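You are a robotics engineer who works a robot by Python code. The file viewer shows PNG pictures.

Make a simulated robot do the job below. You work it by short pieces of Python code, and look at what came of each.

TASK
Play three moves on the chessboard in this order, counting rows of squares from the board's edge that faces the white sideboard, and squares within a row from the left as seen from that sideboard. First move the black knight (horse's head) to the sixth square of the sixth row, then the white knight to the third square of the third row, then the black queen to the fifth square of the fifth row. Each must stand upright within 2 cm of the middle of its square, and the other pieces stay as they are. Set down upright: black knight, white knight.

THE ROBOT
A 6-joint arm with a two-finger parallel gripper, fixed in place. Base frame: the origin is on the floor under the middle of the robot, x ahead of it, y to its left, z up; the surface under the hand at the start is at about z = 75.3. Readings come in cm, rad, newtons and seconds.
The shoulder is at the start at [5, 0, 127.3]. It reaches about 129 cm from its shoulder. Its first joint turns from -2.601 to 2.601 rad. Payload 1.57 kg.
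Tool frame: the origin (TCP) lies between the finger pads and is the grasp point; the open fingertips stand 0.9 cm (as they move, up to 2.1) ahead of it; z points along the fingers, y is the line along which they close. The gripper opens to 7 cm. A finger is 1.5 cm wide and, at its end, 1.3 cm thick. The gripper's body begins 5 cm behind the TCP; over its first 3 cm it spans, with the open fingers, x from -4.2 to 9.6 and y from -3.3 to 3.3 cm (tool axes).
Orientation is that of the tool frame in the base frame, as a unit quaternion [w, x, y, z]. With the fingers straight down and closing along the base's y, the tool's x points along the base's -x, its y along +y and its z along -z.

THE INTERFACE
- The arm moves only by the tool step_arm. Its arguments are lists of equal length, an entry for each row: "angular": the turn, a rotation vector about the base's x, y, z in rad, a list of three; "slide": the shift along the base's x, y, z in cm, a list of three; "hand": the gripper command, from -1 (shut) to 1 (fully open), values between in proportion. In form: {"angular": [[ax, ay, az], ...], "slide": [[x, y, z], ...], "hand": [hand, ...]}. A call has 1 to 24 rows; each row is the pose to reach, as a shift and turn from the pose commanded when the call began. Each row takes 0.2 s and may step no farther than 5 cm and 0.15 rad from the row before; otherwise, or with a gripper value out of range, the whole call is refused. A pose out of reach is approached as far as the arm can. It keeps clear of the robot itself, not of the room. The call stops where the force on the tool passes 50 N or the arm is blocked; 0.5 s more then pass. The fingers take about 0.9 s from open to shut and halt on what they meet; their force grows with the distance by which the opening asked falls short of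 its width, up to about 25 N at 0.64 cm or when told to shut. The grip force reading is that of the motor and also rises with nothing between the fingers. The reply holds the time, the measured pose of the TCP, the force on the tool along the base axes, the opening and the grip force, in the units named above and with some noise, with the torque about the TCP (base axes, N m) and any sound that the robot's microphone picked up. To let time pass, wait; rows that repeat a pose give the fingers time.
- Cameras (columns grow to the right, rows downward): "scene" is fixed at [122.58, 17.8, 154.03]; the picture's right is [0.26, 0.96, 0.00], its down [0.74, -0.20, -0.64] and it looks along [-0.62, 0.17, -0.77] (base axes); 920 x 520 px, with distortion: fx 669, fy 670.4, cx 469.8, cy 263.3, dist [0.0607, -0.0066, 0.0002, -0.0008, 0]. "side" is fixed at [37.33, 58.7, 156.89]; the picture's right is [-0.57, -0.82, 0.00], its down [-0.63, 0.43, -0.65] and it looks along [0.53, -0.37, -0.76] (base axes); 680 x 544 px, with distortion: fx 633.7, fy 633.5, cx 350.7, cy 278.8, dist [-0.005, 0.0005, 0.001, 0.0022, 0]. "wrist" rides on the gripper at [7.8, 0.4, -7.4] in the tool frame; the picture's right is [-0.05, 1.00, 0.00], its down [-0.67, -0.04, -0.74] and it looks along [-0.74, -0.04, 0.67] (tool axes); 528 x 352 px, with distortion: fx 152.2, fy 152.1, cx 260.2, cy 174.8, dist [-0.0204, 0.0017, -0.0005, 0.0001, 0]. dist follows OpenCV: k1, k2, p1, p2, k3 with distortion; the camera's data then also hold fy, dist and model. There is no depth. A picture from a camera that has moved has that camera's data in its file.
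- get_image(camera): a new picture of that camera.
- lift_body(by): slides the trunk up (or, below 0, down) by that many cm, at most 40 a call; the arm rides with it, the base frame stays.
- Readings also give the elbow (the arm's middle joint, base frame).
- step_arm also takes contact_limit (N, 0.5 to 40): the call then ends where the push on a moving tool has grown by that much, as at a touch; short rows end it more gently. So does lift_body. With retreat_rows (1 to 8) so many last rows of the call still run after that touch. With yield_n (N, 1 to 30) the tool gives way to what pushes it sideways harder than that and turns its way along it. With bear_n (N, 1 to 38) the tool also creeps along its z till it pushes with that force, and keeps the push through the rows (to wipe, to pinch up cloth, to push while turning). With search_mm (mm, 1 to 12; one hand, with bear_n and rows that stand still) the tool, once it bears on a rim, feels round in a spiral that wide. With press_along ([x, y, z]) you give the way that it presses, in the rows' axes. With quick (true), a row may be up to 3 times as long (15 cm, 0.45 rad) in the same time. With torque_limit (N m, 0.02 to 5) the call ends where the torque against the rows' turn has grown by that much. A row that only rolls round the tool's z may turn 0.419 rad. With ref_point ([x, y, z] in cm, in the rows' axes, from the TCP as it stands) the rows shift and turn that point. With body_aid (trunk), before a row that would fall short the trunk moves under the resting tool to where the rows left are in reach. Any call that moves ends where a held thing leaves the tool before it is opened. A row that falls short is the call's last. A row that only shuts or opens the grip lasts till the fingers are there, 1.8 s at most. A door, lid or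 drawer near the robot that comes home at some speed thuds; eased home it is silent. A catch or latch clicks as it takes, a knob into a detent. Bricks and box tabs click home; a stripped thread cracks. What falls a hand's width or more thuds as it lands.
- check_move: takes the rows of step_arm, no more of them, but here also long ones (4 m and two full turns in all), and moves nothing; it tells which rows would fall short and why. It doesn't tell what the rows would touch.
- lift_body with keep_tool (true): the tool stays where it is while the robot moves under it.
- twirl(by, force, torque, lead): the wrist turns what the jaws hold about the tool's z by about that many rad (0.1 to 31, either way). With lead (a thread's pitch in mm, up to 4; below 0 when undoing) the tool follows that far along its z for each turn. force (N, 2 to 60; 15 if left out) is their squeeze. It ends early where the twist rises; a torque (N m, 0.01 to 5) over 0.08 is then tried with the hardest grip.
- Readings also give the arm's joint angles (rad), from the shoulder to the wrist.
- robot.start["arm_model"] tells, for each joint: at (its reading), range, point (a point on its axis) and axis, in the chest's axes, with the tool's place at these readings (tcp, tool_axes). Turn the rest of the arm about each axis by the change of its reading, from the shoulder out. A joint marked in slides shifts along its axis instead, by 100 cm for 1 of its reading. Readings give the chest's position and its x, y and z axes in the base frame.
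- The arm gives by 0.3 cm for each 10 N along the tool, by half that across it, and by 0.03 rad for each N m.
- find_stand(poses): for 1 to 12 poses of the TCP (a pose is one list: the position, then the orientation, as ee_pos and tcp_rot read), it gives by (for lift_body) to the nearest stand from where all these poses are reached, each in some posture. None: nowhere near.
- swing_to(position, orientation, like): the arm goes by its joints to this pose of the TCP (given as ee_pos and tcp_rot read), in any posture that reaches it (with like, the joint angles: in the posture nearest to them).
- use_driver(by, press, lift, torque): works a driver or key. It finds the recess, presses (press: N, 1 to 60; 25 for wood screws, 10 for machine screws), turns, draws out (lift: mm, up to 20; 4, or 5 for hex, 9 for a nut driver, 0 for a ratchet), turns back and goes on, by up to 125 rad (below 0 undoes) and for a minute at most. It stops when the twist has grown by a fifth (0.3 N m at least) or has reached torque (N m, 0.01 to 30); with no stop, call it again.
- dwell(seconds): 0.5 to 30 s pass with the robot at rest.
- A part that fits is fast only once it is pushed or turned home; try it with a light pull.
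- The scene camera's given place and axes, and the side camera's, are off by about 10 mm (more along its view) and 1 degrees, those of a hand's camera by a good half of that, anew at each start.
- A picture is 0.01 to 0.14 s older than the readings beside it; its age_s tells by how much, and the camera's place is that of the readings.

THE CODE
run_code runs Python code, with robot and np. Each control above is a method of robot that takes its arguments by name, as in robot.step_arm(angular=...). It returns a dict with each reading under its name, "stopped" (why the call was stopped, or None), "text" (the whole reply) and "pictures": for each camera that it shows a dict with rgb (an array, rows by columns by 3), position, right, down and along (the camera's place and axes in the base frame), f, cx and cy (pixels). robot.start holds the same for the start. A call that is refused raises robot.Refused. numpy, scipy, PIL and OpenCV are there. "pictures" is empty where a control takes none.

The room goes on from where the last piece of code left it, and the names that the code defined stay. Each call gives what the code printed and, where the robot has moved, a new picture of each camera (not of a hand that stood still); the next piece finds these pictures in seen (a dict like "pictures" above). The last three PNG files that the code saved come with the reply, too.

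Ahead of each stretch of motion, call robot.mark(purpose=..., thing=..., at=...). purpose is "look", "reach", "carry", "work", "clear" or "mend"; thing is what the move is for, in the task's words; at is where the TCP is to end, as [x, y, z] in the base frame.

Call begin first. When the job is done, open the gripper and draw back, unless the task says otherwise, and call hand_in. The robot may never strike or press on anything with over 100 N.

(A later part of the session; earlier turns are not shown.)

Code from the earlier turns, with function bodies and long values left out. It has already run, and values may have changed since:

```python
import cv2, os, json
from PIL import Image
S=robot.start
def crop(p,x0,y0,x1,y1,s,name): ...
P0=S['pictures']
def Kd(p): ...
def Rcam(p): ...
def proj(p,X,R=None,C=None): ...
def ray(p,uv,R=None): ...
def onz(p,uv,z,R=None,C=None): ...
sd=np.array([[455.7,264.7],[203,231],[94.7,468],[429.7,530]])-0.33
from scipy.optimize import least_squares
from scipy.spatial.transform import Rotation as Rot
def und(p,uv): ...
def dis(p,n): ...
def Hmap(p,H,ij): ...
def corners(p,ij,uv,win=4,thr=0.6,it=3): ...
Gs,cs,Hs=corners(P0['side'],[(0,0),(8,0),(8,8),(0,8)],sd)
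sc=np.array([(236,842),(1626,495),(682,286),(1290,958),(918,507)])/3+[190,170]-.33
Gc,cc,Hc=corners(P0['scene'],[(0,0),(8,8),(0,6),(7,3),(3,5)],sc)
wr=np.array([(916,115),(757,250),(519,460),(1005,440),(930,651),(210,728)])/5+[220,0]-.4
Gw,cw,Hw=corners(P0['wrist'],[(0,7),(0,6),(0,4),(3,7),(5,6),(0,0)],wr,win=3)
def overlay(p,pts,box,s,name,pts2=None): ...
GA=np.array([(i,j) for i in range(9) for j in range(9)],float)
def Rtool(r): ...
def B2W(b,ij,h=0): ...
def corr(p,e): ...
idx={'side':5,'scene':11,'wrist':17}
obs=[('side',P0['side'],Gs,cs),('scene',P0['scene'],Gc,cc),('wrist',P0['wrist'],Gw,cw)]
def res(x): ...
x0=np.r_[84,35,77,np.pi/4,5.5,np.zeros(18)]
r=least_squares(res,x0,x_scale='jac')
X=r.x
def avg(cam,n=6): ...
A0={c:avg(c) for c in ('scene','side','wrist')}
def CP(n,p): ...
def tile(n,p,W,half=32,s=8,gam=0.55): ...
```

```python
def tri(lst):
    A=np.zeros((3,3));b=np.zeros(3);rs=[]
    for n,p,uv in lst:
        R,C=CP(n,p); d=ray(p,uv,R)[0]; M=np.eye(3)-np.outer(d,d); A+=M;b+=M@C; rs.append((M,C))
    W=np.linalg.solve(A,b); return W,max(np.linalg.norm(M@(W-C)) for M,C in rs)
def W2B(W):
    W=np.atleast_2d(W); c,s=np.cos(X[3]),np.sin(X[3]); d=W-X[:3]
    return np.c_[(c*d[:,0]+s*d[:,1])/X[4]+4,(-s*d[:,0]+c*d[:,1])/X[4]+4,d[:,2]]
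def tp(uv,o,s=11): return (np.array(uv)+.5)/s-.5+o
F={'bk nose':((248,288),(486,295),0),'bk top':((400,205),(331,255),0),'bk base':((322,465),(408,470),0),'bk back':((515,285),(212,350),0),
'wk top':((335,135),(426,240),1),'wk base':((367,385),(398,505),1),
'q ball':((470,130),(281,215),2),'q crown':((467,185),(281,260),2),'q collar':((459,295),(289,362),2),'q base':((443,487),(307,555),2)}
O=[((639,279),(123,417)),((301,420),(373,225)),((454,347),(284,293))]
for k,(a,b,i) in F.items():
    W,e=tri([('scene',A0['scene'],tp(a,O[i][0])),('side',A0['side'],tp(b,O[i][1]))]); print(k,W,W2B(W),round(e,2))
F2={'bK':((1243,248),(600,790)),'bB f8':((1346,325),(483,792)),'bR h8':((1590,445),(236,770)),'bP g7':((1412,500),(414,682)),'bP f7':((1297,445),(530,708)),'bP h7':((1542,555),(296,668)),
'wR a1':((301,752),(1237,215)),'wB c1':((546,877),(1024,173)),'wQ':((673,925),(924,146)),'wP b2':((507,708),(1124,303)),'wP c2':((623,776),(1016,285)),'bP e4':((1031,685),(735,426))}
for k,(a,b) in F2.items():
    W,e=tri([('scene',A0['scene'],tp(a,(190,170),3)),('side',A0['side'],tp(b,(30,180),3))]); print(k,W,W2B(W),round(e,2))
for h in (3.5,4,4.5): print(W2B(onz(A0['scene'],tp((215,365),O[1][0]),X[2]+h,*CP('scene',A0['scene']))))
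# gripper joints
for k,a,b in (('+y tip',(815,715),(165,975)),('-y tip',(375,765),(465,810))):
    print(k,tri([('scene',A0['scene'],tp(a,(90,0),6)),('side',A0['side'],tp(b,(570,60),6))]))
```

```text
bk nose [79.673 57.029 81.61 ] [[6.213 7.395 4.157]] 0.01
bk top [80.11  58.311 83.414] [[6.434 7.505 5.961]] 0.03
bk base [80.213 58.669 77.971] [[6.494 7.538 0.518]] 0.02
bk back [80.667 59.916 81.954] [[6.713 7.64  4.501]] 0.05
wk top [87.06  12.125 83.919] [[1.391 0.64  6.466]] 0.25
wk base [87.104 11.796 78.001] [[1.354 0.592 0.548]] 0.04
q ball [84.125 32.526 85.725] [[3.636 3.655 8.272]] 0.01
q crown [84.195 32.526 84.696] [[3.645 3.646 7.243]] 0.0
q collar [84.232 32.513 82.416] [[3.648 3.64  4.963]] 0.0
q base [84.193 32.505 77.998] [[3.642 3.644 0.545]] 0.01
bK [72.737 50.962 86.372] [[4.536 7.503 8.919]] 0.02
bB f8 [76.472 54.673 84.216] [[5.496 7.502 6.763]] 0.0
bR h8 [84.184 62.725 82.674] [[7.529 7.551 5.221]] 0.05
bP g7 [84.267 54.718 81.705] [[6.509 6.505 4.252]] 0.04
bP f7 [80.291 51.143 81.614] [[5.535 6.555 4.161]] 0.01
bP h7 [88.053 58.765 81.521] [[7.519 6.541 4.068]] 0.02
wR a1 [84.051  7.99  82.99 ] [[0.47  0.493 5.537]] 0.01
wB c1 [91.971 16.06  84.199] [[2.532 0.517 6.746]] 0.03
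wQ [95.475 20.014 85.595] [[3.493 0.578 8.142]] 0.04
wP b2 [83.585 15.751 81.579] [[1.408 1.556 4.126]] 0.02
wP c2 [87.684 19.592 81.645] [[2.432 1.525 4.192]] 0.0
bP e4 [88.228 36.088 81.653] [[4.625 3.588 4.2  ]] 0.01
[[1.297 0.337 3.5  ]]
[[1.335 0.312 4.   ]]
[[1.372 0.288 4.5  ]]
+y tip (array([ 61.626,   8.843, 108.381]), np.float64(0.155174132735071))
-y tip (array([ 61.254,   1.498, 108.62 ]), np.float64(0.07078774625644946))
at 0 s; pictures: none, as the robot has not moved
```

```python
Gs,cs,Hs=corners(A0['side'],[(0,0),(8,0),(8,8),(0,8)],sd)
Gc,cc,Hc=corners(A0['scene'],[(0,0),(8,8),(0,6),(7,3),(3,5)],sc)
Gw,cw,Hw=corners(A0['wrist'],[(0,7),(0,6),(0,4),(3,7),(5,6),(0,0)],wr,win=3)
obs=[('side',A0['side'],Gs,cs),('scene',A0['scene'],Gc,cc),('wrist',A0['wrist'],Gw,cw)]
T0=(np.array(S['ee_pos']),Rtool(S))
# knuckle obs: cam, pic, pose, param block, sx, sy, uv
kn=[('scene',A0['scene'],T0,0,-1,1,tp((806,527),(90,0),6)),('scene',A0['scene'],T0,0,-1,-1,tp((215,608),(90,0),6)),
('side',A0['side'],T0,0,1,1,tp((270,862),(570,60),6)),('side',A0['side'],T0,0,1,-1,tp((612,655),(570,60),6)),
('wrist',A0['wrist'],T0,0,1,-1,tp((208,412),(130,120),5)),('wrist',A0['wrist'],T0,0,1,1,tp((1133,380),(130,120),5))]
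def res2(x,det=False):
    out=[res(x)]; k=[]
    for n,p,T,b,sx,sy,uv in kn:
        q=np.array([x[23]*sx,x[24+2*b]*sy,x[25+2*b]])
        k.append((proj(p,T[0]+T[1]@q,*corr(p,x[idx[n]:idx[n]+6]))[0]-uv)/0.7)
    if det: print(np.array(k)*.7)
    return np.concatenate(out+k)
r=least_squares(res2,np.r_[X[:23],.8,4.5,-2],x_scale='jac'); X=r.x
print(X[:5],np.sqrt(np.diag(np.linalg.inv(r.jac.T@r.jac)))[:5]); print(X[5:23].reshape(3,6)); print(X[23:],r.cost); res2(X,True)
d=np.array([80.2,58.6,91])-T0[0]
print(robot.check_move(angular=[[0,0,-1.9]]*2,slide=[d.tolist(),(d-[0,0,9]).tolist()],hand=[0,0])['text'])
print(robot.check_move(angular=[[0,0,0]]*3,slide=[[0,0,-3],[0,0,-8],[0,0,-15]],hand=[0,0,0])['text'])
```

```text
32 corners rms 0.17005525804204105
36 corners rms 0.11829898485715791
29 corners rms 0.1177071477788843
[84.977 35.056 77.216  0.782  5.481] [0.258 0.308 0.548 0.004 0.054]
[[ 0.006 -0.006 -0.005 -0.023 -0.191  1.114]
 [ 0.007 -0.012 -0.001 -0.007  1.044 -0.676]
 [ 0.008 -0.003  0.    -0.101  0.417  0.496]]
[ 0.8    4.57  -3.267] 50.14549127936594
[[ 0.675  0.013]
 [ 0.864  0.168]
 [-0.141 -0.224]
 [ 0.334  0.149]
 [-0.442 -0.195]
 [-0.342  0.496]]
would fall short: row 1, 2 (row 1: the arm can't take that pose from this posture; short by 59.0 cm and 1.885 rad; no clear posture reaches the last pose from here; with body_aid the robot looks for a place from which the rows are in reach)
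would fall short: row 1, 2, 3 (row 1: the arm can't take that pose from this posture; short by 3.0 cm and 0.0 rad; the last pose is in reach with the trunk moved by -15.0 cm; with body_aid the robot looks for a place from which the rows are in reach)
at 0 s; pictures: scene, wrist, side
```

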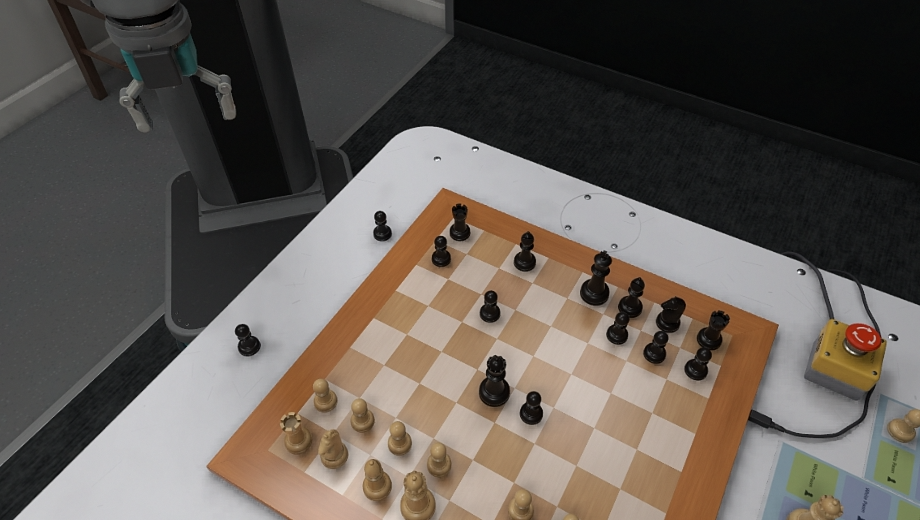

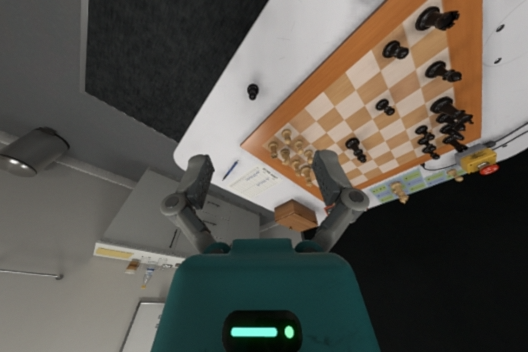

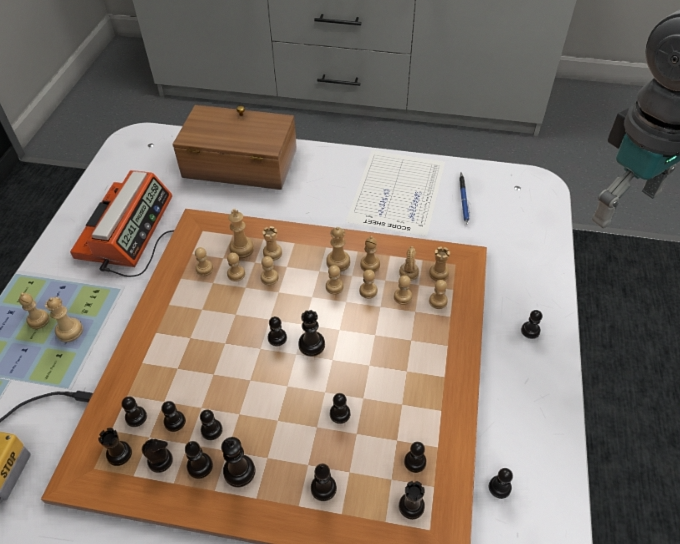

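```python
d=np.array([81,58.4,0])-T0[0]; d[2]=0
print(robot.check_move(angular=[[0,0,-1.9]],slide=[d.tolist()],hand=[0])['text'])
print(robot.check_move(angular=[[0,0,1.24]],slide=[d.tolist()],hand=[0])['text'])
for dz in (-.3,-.5,-1,-2,1,2):
    print(dz,robot.check_move(angular=[[0,0,0]],slide=[[0,0,dz]],hand=[0])['text'])
def quat(yaw):
    x,y,z,w=(Rot.from_rotvec([0,0,yaw])*Rot.from_quat([0,1,0,0])).as_quat(); return [w,x,y,z]
print(robot.find_stand(poses=[[81,58.4,82]+quat(-1.9)])['text'])
print(robot.find_stand(poses=[[81,58.4,82]+quat(-1.9),[81,58.4,85]+quat(-1.9)])['text'])
```

```text
every row is in reach
every row is in reach
-0.3 every row is in reach
-0.5 would fall short: row 1 (row 1: the arm can't take that pose from this posture; short by 0.5 cm and 0.0 rad; no clear posture reaches the last pose from here; with body_aid the robot looks for a place from which the rows are in reach)
-1 would fall short: row 1 (row 1: the arm can't take that pose from this posture; short by 1.0 cm and 0.0 rad; no clear posture reaches the last pose from here; with body_aid the robot looks for a place from which the rows are in reach)
-2 would fall short: row 1 (row 1: the arm can't take that pose from this posture; short by 2.0 cm and 0.0 rad; no clear posture reaches the last pose from here; with body_aid the robot looks for a place from which the rows are in reach)
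1 would fall short: row 1 (row 1: the arm can't take that pose from this posture; short by 1.0 cm and 0.0 rad; no clear posture reaches the last pose from here; with body_aid the robot looks for a place from which the rows are in reach)
2 would fall short: row 1 (row 1: the arm can't take that pose from this posture; short by 2.0 cm and 0.0 rad; no clear posture reaches the last pose from here; with body_aid the robot looks for a place from which the rows are in reach)
by: None
by: None
at 0 s; pictures: scene, wrist, side
```

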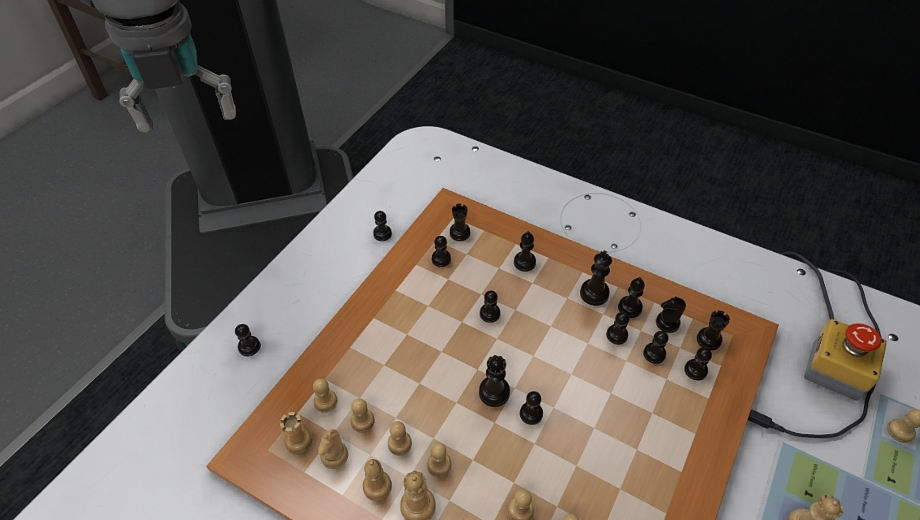

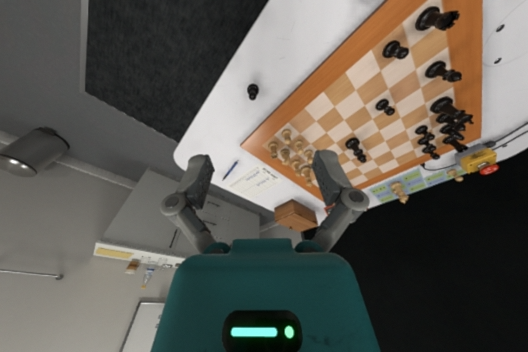

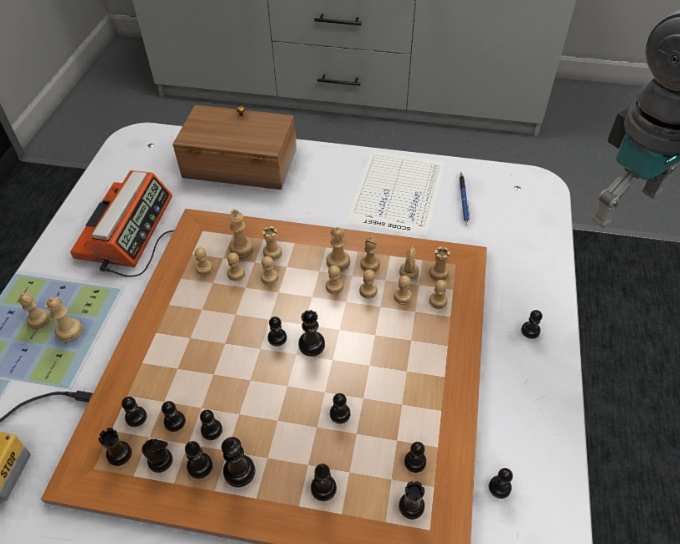

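```python
cur={'xy':np.array(S['ee_pos'][:2]),'yaw':0.0,'hand':1.0}
last=S
def show(r): print({k:r.get(k) for k in ('stopped','time','ee_pos','tcp_rot','contact_force','gripper_width','grip_force','joint angles','chest position')}); 
def hw(w): return 2*w/7-1
def level(xy,yaw=None,hand=None,n=None,**kw):
    global last
    yaw=cur['yaw'] if yaw is None else yaw; hand=cur['hand'] if hand is None else hand
    d=np.array(xy[:2])-cur['xy']; dy=yaw-cur['yaw']
    if n is None: n=int(min(24,max(3,np.ceil(max(np.linalg.norm(d)/2.2,abs(dy)/0.08)))))
    t=np.arange(1,n+1)/n; s=3*t**2-2*t**3
    r=robot.step_arm(angular=[[0,0,float(dy*k)] for k in s],slide=[[float(d[0]*k),float(d[1]*k),0] for k in s],hand=[float(cur['hand']+(hand-cur['hand'])*k) for k in s],**kw)
    cur.update(xy=np.array(xy[:2],float),yaw=yaw,hand=hand); last=r; print(r['text']); return r
bk=B2W(X,(6.494,7.538),5)[0]; print(bk)
robot.mark(purpose='reach',thing='black knight',at=bk.tolist())
r1=level(bk,-1.9,hw(3.6))
A1={c:avg(c,4) for c in ('scene','side','wrist')}
crop(A1['wrist'],0,0,528,352,3,'a.png')
```

```text
[81.015 58.448 82.216]
time: 5.3
ee_pos: [80.92, 58.49, 109.08]
tcp_rot: [-0.001, 0.813, 0.582, 0.0]
contact_force: [0.3, 0.0, -0.6]
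wrist_torque: [0.0, 0.0, -0.02]
gripper_width: 3.68
grip_force: 0.0
joint angles: [-0.656, 0.0, 0.241, 0.239, 0.003, -1.571, 2.553]
elbow: [73.05, 52.43, 127.35]
joints allow a turn about the tool's z of: [0.349, -5.411]
trunk travel left (down, up): [-76.8, 20.2]
chest position: [0.01, -0.06, 127.56]
chest axes: [[1.0, 0.0, -0.0002], [0.0, 1.0, -0.0001], [0.0002, 0.0001, 1.0]]
at 5 s; pictures: scene, wrist, side, a.png
```

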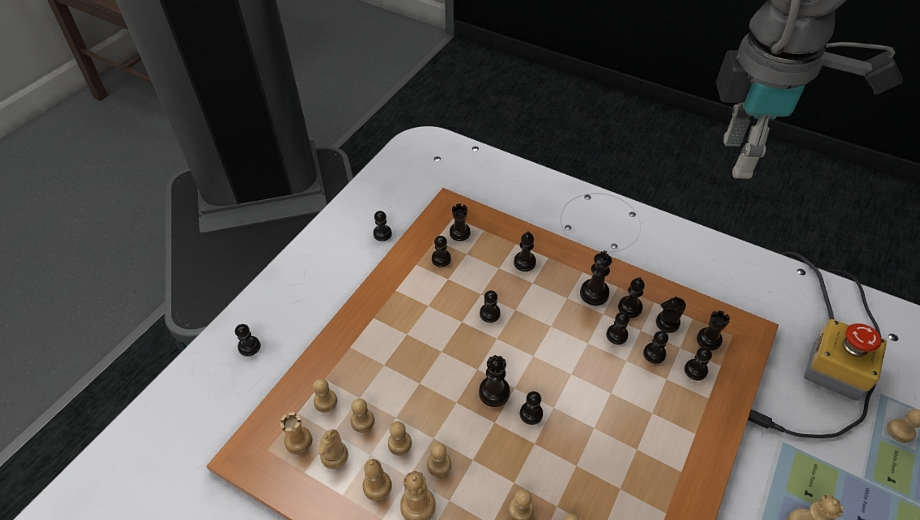

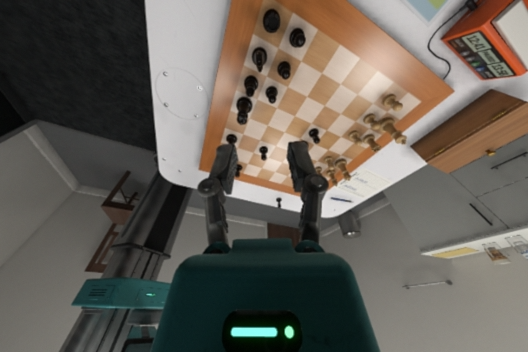

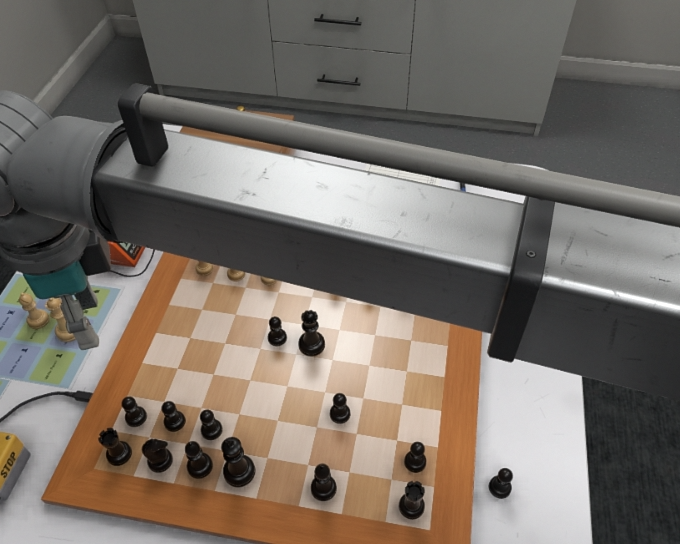

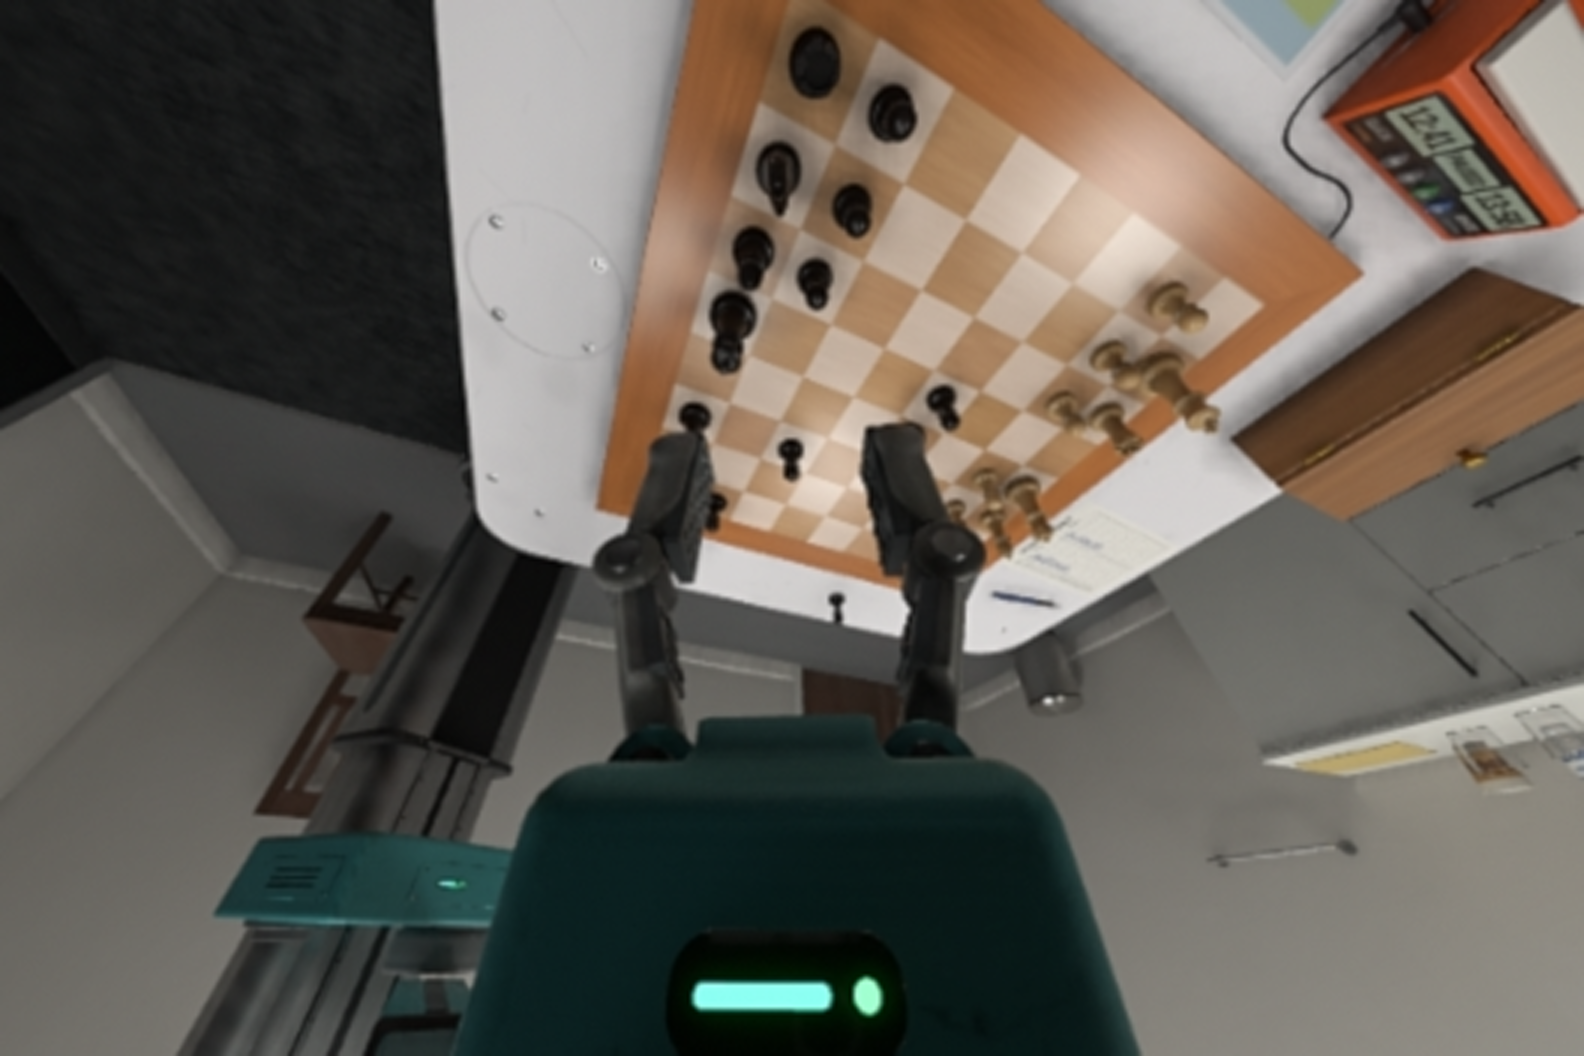

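```python
def addview(p,win=3):
    ij=np.array([(i,j) for i in range(9) for j in range(9)],float)
    W=B2W(X,ij); R,C=CP('wrist',p); uv=proj(p,W,R,C); cam=(W-C)@R.T
    ok=(cam[:,2]>1)&(np.abs(cam[:,0]/cam[:,2])<1.7)&(np.abs(cam[:,1]/cam[:,2])<1.15)
    G,c,H=corners(p,ij[ok],uv[ok],win=win)
    print('prefit offset',(c-proj(p,B2W(X,G),R,C)).mean(0))
    obs.append(('wrist',p,G,c)); return G,c
G,c=addview(A1['wrist'])
# per-view pose noise of the arm
NB=26
def res3(x,det=False):
    out=[];v=0
    for n,p,G,c in obs:
        e=x[idx[n]:idx[n]+6].copy()
        if n=='wrist':
            ev=x[NB+6*v:NB+6*v+6]; v+=1; e=e+ev; out.append(ev/np.array([.0015]*3+[.05]*3))
        R,C=corr(p,e)
        out.append(((proj(p,B2W(x,G),R,C)-c)/0.17).ravel())
        if det: print(n,np.sqrt((out[-1]**2).mean())*.17)
    for n,k in (('side',1),('scene',1),('wrist',.55)):
        out.append(x[idx[n]:idx[n]+6]/(k*np.array([.012,.012,.012,.7,.7,1.2])))
    for n,p,T,b,sx,sy,uv in kn:
        q=np.array([x[23]*sx,x[24]*sy,x[25]])
        out.append((proj(p,T[0]+T[1]@q,*corr(p,x[idx[n]:idx[n]+6]))[0]-uv)/0.8)
        if det: print(n,out[-1]*.8)
    return np.concatenate(out)
def solve():
    global X
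    nv=sum(o[0]=='wrist' for o in obs)
    x=np.r_[X,np.zeros(NB+6*nv-len(X))]
    r=least_squares(res3,x,x_scale='jac'); X=r.x
    print(X[:5],np.sqrt(np.diag(np.linalg.inv(r.jac.T@r.jac)))[:5]); print(X[5:23].reshape(3,6)); print(X[23:26],r.cost); print(X[26:].reshape(-1,6))
solve(); res3(X,True)
print(B2W(X,(6.494,7.538),5))
overlay(A1['wrist'],proj(A1['wrist'],B2W(X,GA),*CP('wrist',A1['wrist'])),(180,0,460,220),5,'a.png',c)
crop(A1['scene'],700,30,910,190,6,'b.png')
```

```text
16 corners rms 0.14596017231995467
prefit offset [-1.142 -0.524]
[84.821 35.315 77.127  0.788  5.495] [0.061 0.063 0.392 0.002 0.014]
[[ 0.006 -0.002  0.001  0.211  0.001  0.792]
 [ 0.007 -0.008  0.005  0.442  0.938 -0.717]
 [ 0.008 -0.006  0.004 -0.139  0.4    0.468]]
[ 0.808  4.584 -3.257] 48.921389972347974
[[ 0.    -0.002  0.001  0.041 -0.014 -0.008]
 [-0.     0.001 -0.     0.016 -0.011  0.011]]
side 0.12132462851950697
scene 0.08401179865959997
wrist 0.09068070942845158
wrist 0.11945876868925076
scene [0.489 0.367]
scene [0.581 0.144]
side [-0.343 -0.405]
side [0.614 0.292]
wrist [-0.37  -0.437]
wrist [-0.387  0.812]
[[80.692 58.74  82.127]]
at 5 s; pictures: a.png, b.png
```

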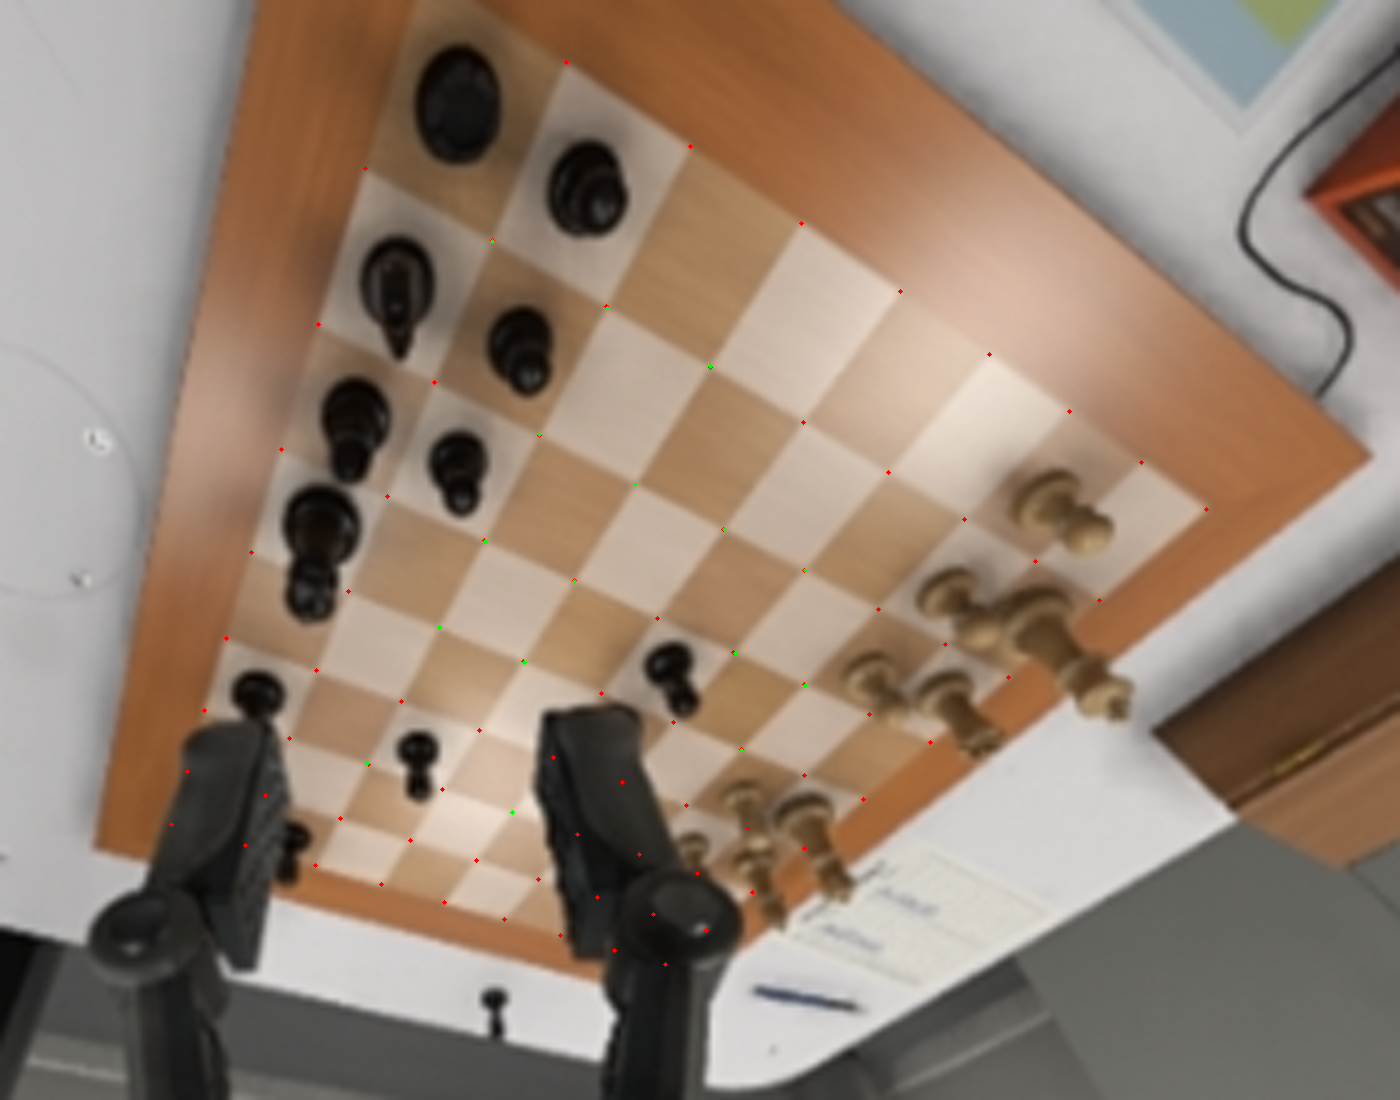

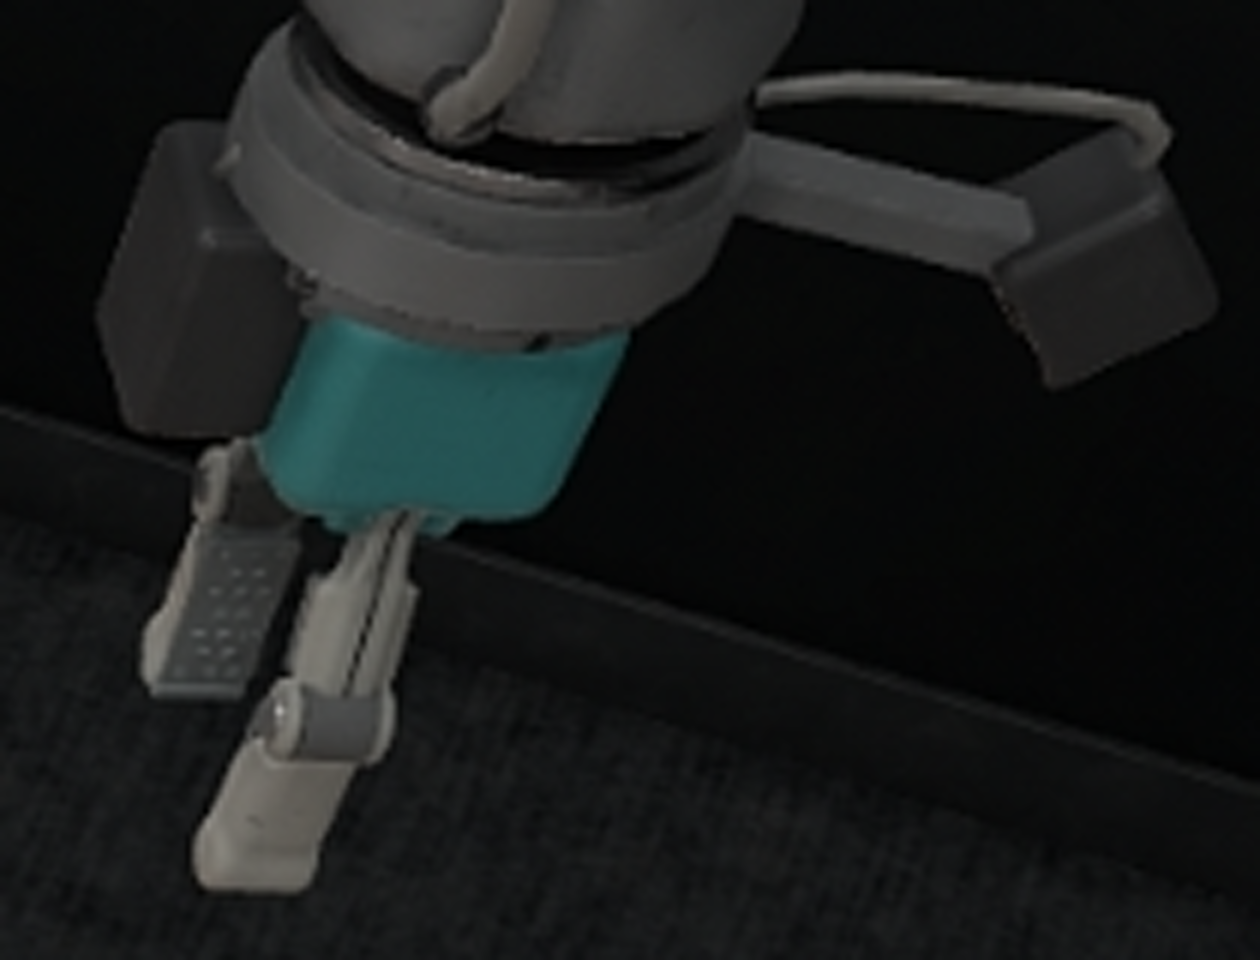

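```python
def lift(by,**kw):
    global last
    r=robot.lift_body(by=float(by),**kw); last=r; print(r['text']); return r
robot.mark(purpose='reach',thing='black knight',at=[80.7,58.75,82.0])
r2=lift(87.2-109.05)
A2={c:avg(c,4) for c in ('scene','side','wrist')}
crop(A2['wrist'],110,0,480,260,4,'a.png')
crop(A2['scene'],570,170,800,400,5,'b.png')
```

```text
time: 8.3
ee_pos: [81.03, 58.55, 87.22]
tcp_rot: [-0.001, 0.813, 0.583, 0.0]
contact_force: [0.2, -0.4, -0.5]
wrist_torque: [-0.01, 0.01, 0.0]
gripper_width: 3.68
grip_force: 0.1
joint angles: [-0.656, 0.0, 0.241, 0.239, 0.003, -1.571, 2.553]
elbow: [72.88, 52.55, 105.69]
trunk travel left (down, up): [-55.0, 42.0]
chest position: [0.03, 0.05, 105.76]
chest axes: [[1.0, 0.0, -0.0001], [0.0, 1.0, -0.0001], [0.0001, 0.0001, 1.0]]
at 8 s; pictures: scene, wrist, side, a.png, b.png
```

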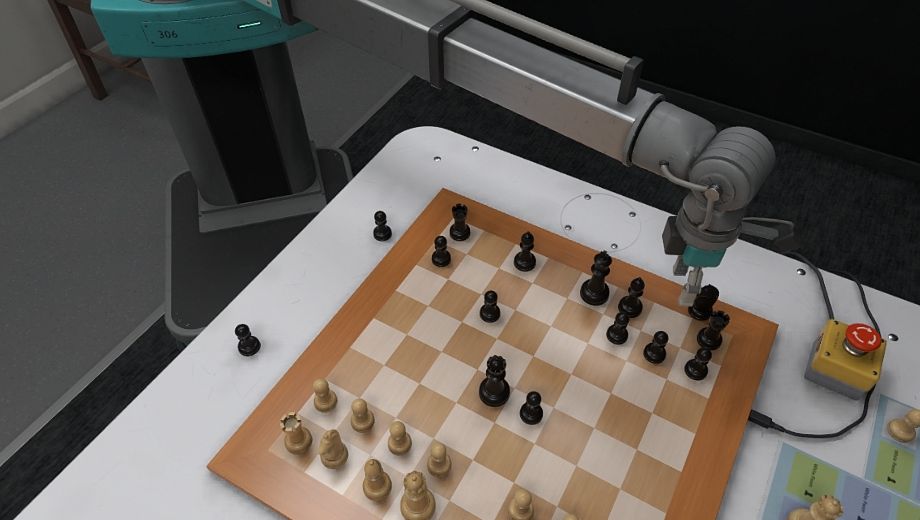

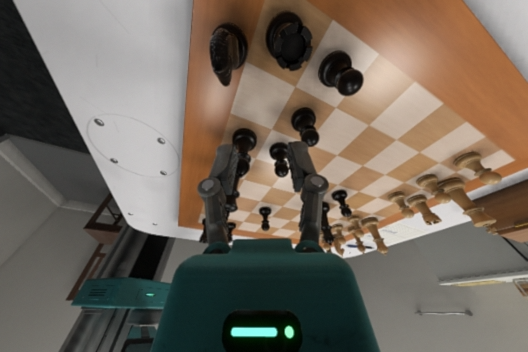

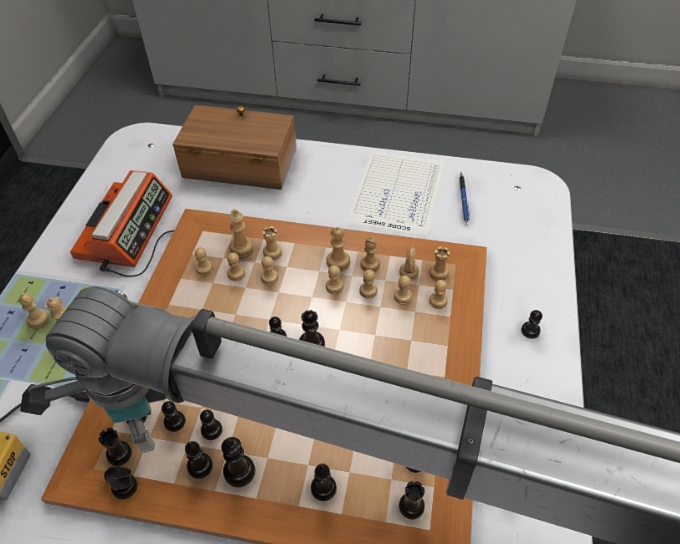

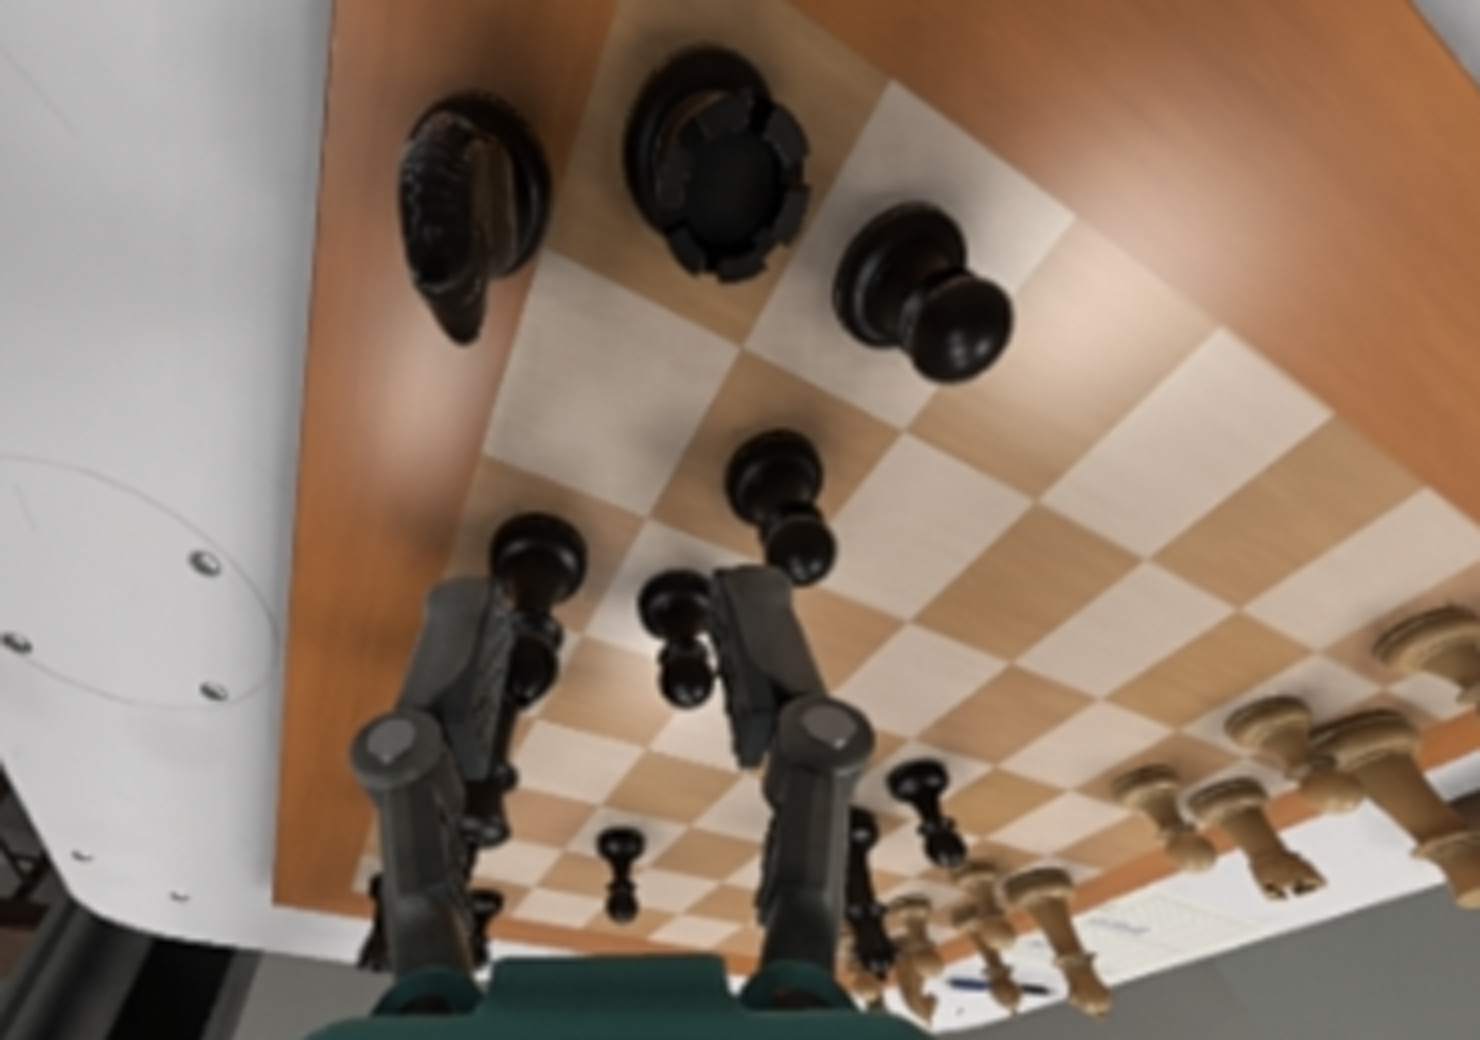

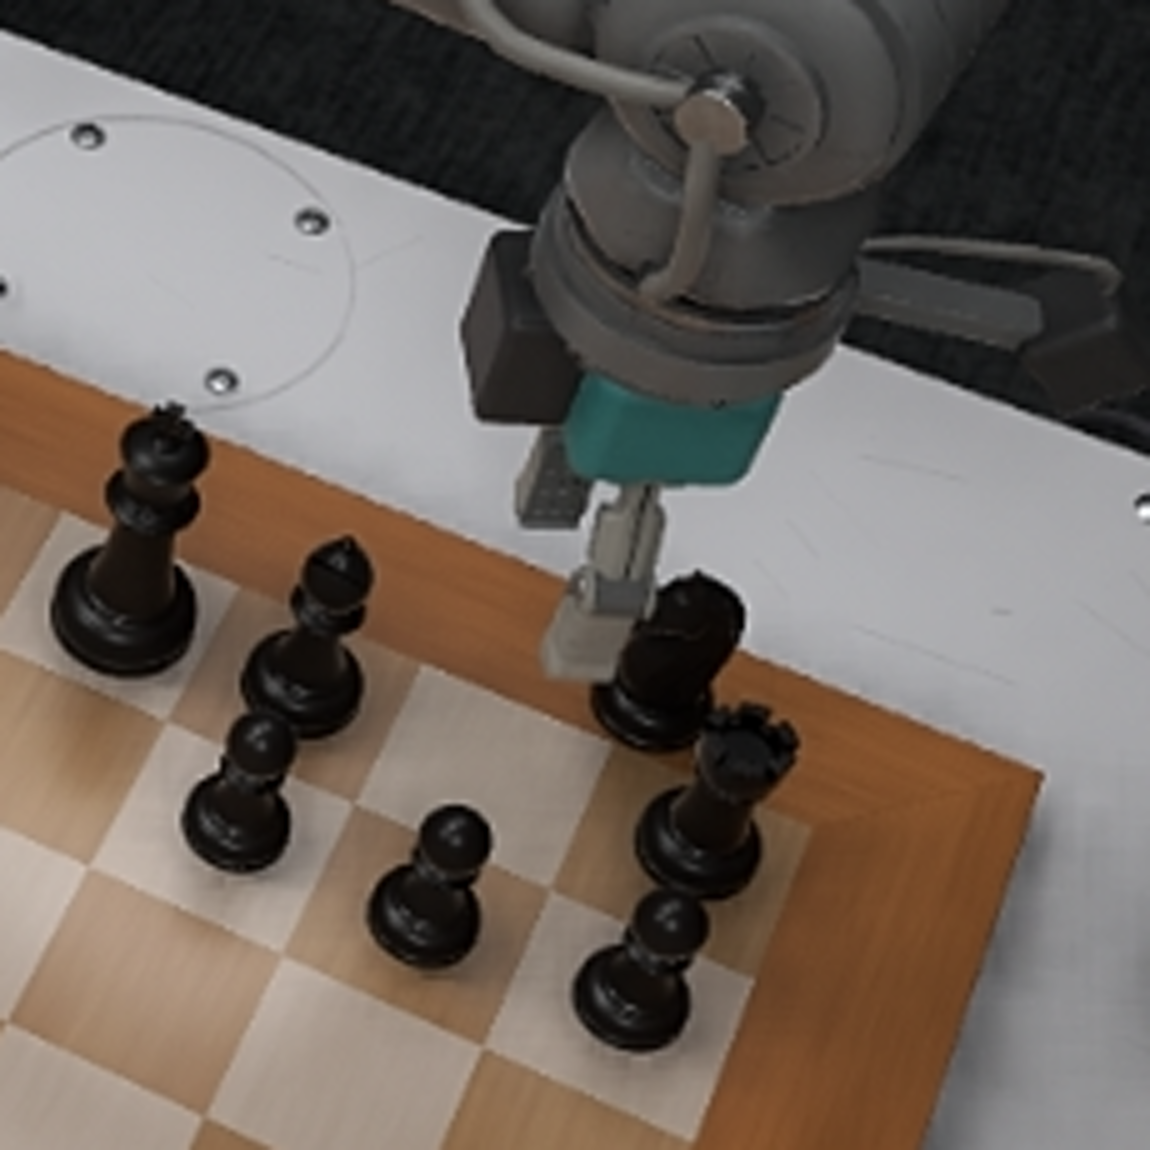

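```python
G,c=addview(A2['wrist']); solve()
B2={c:avg(c,4) for c in ('scene','side','wrist')}
for n in B2: print(n,(np.abs(B2[n]['rgb'].astype(int)-A2[n]['rgb']).max(2)>30).sum())
Wg=B2W(X,(7.1,8.35),3)
Image.fromarray(np.hstack([tile(n,B2[n],Wg,h,s,.5)[0] for n,h,s in (('scene',30,10),('side',30,10),('wrist',50,6))])).save('a.png')
Image.fromarray(np.clip(np.abs(B2['scene']['rgb'].astype(int)-A0['scene']['rgb'])*3,0,255).astype(np.uint8)).save('b.png')
Image.fromarray(np.clip(np.abs(B2['side']['rgb'].astype(int)-A0['side']['rgb'])*3,0,255).astype(np.uint8)).save('c.png')
```

```text
17 corners rms 0.1298526613975177
prefit offset [ 0.886 -0.967]
[84.895 35.339 77.121  0.788  5.498] [0.04  0.041 0.378 0.001 0.008]
[[ 0.006 -0.002  0.     0.122 -0.023  0.768]
 [ 0.007 -0.008  0.004  0.451  0.97  -0.807]
 [ 0.008 -0.006  0.002 -0.138  0.415  0.511]]
[ 0.763  4.588 -3.235] 62.68581282303099
[[ 0.    -0.001  0.001  0.044 -0.012 -0.012]
 [-0.001  0.    -0.     0.025 -0.036 -0.046]
 [ 0.001  0.    -0.    -0.011  0.03   0.063]]
scene 0
side 0
wrist 0
scene origin 676 267
side origin 86 449
wrist origin 170 1
at 8 s; pictures: a.png, b.png, c.png
```

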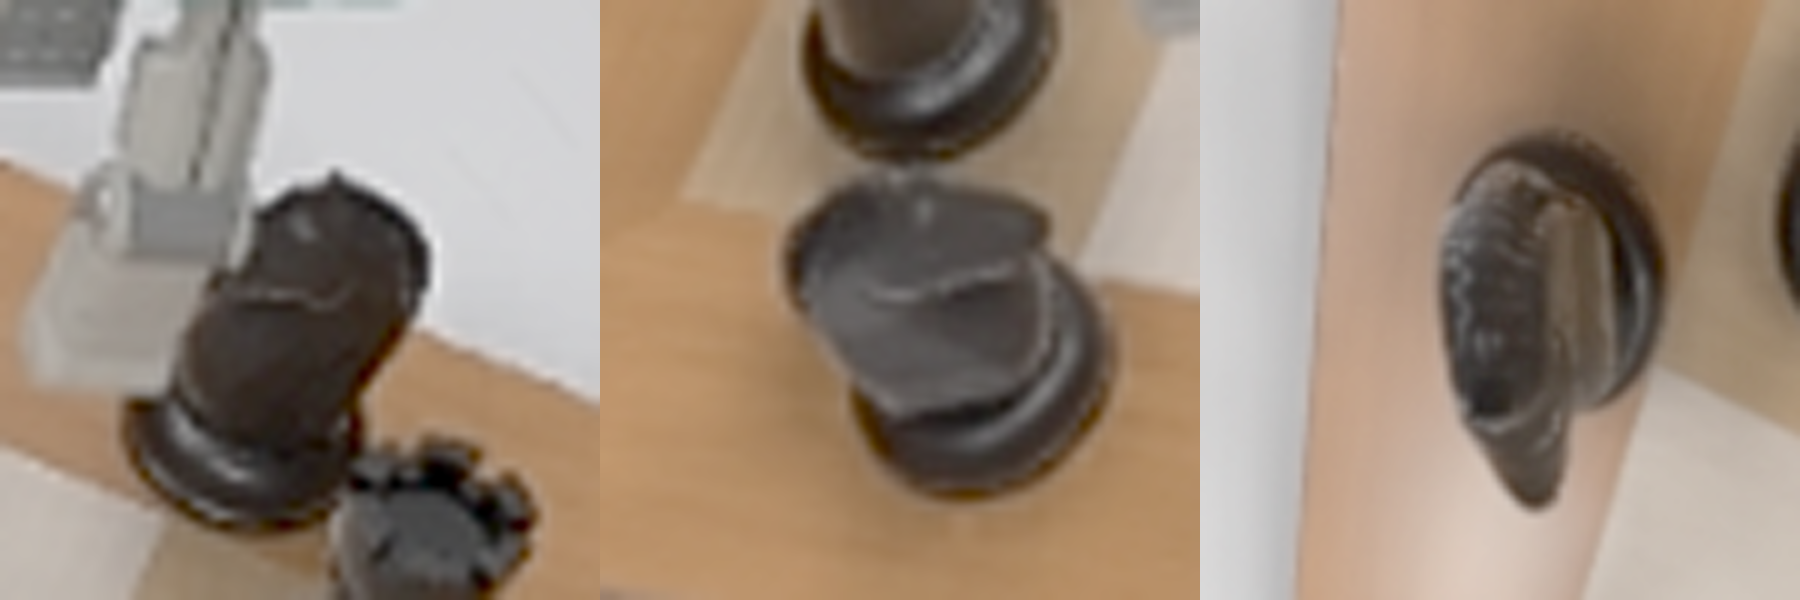

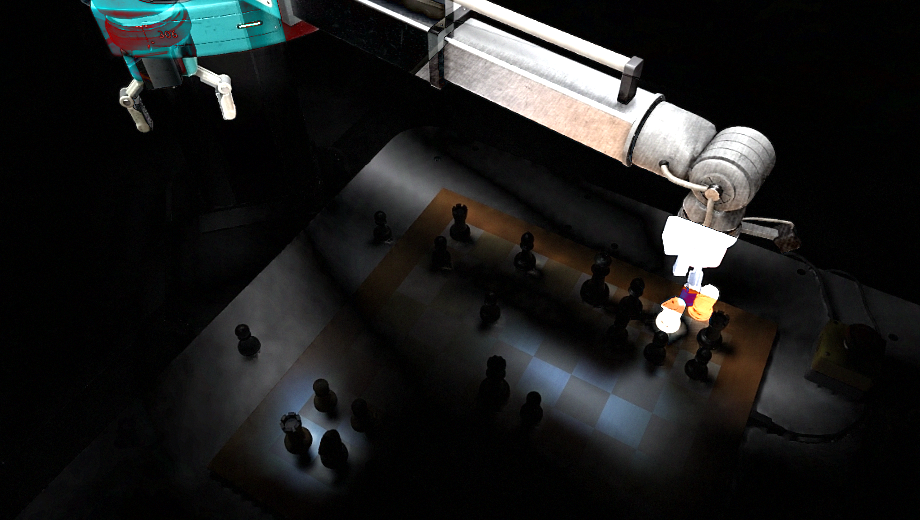

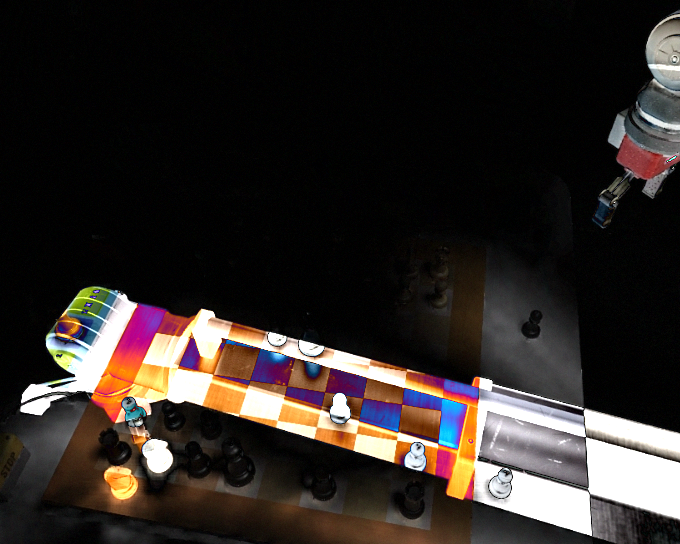

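```python
o1,o2,o3=(676,267),(86,449),(170,1)
def T3(a,b,c):
    l=[]
    if a: l.append(('scene',B2['scene'],tp(a,o1,10)))
    if b: l.append(('side',B2['side'],tp((b[0]-600,b[1]),o2,10)))
    if c: l.append(('wrist',B2['wrist'],tp((c[0]-1200,c[1]),o3,6)))
    W,e=tri(l); return W,W2B(W),round(e,2)
print('base',T3((243,425),(982,380),(1560,272)))
print('top',T3((333,183),(885,180),None))
print('nose',T3(None,(1048,222),(1537,510)))
print('back',T3((430,255),(783,262),None))
# rook h8 now
print('rook',tri([('scene',B2['scene'],tp((750,738),(570,170),5)),('wrist',B2['wrist'],tp((735,190),(110,0),4))]))
# table screws
for a,b in (((220,381),(213,691)),((311,221),(203,562)),((311,221),(15,643)),((220,381),(203,562)),((87,135),(15,643))):
    print('screw',tri([('scene',B2['scene'],tp(a,(570,170),5)),('wrist',B2['wrist'],tp(b,(110,0),4))]))
T2=(np.array([81.0,58.52,87.22]),Rtool(r2))
W,e=tri([('scene',B2['scene'],tp((575,527),(570,170),5)),('wrist',B2['wrist'],tp((495,577),(110,0),4))]); print('tip -y',W,(W-T2[0])@T2[1],e)
print(B2['wrist']['position'],(B2['wrist']['position']-T2[0])@T2[1])
```

```text
base (array([80.123, 64.087, 77.426]), array([[7.093, 8.303, 0.305]]), np.float64(0.14))
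top (array([80.024, 63.662, 83.161]), array([[7.026, 8.262, 6.04 ]]), np.float64(0.01))
nose (array([79.484, 62.343, 81.206]), array([[6.787, 8.162, 4.085]]), np.float64(0.0))
back (array([80.57 , 65.21 , 81.739]), array([[7.296, 8.39 , 4.618]]), np.float64(0.03))
rook (array([84.793, 62.944, 82.488]), np.float64(0.10158496667041735))
screw (array([67.258, 56.179, 80.582]), np.float64(1.0113000274838788))
screw (array([65.977, 59.679, 80.171]), np.float64(2.3819711366322887))
screw (array([63.713, 60.384, 81.583]), np.float64(0.3276425477989571))
screw (array([64.538, 58.181, 75.392]), np.float64(0.0017450889794204012))
screw (array([53.542, 58.137, 75.504]), np.float64(0.00809931416684615))
tip -y [79.346 59.821 85.637] [ 0.7   -1.981  1.587] 0.041239079712819864
[83.97 65.88 94.51] [ 7.932  0.44  -7.281]
at 8 s; pictures: none, as the robot has not moved
```

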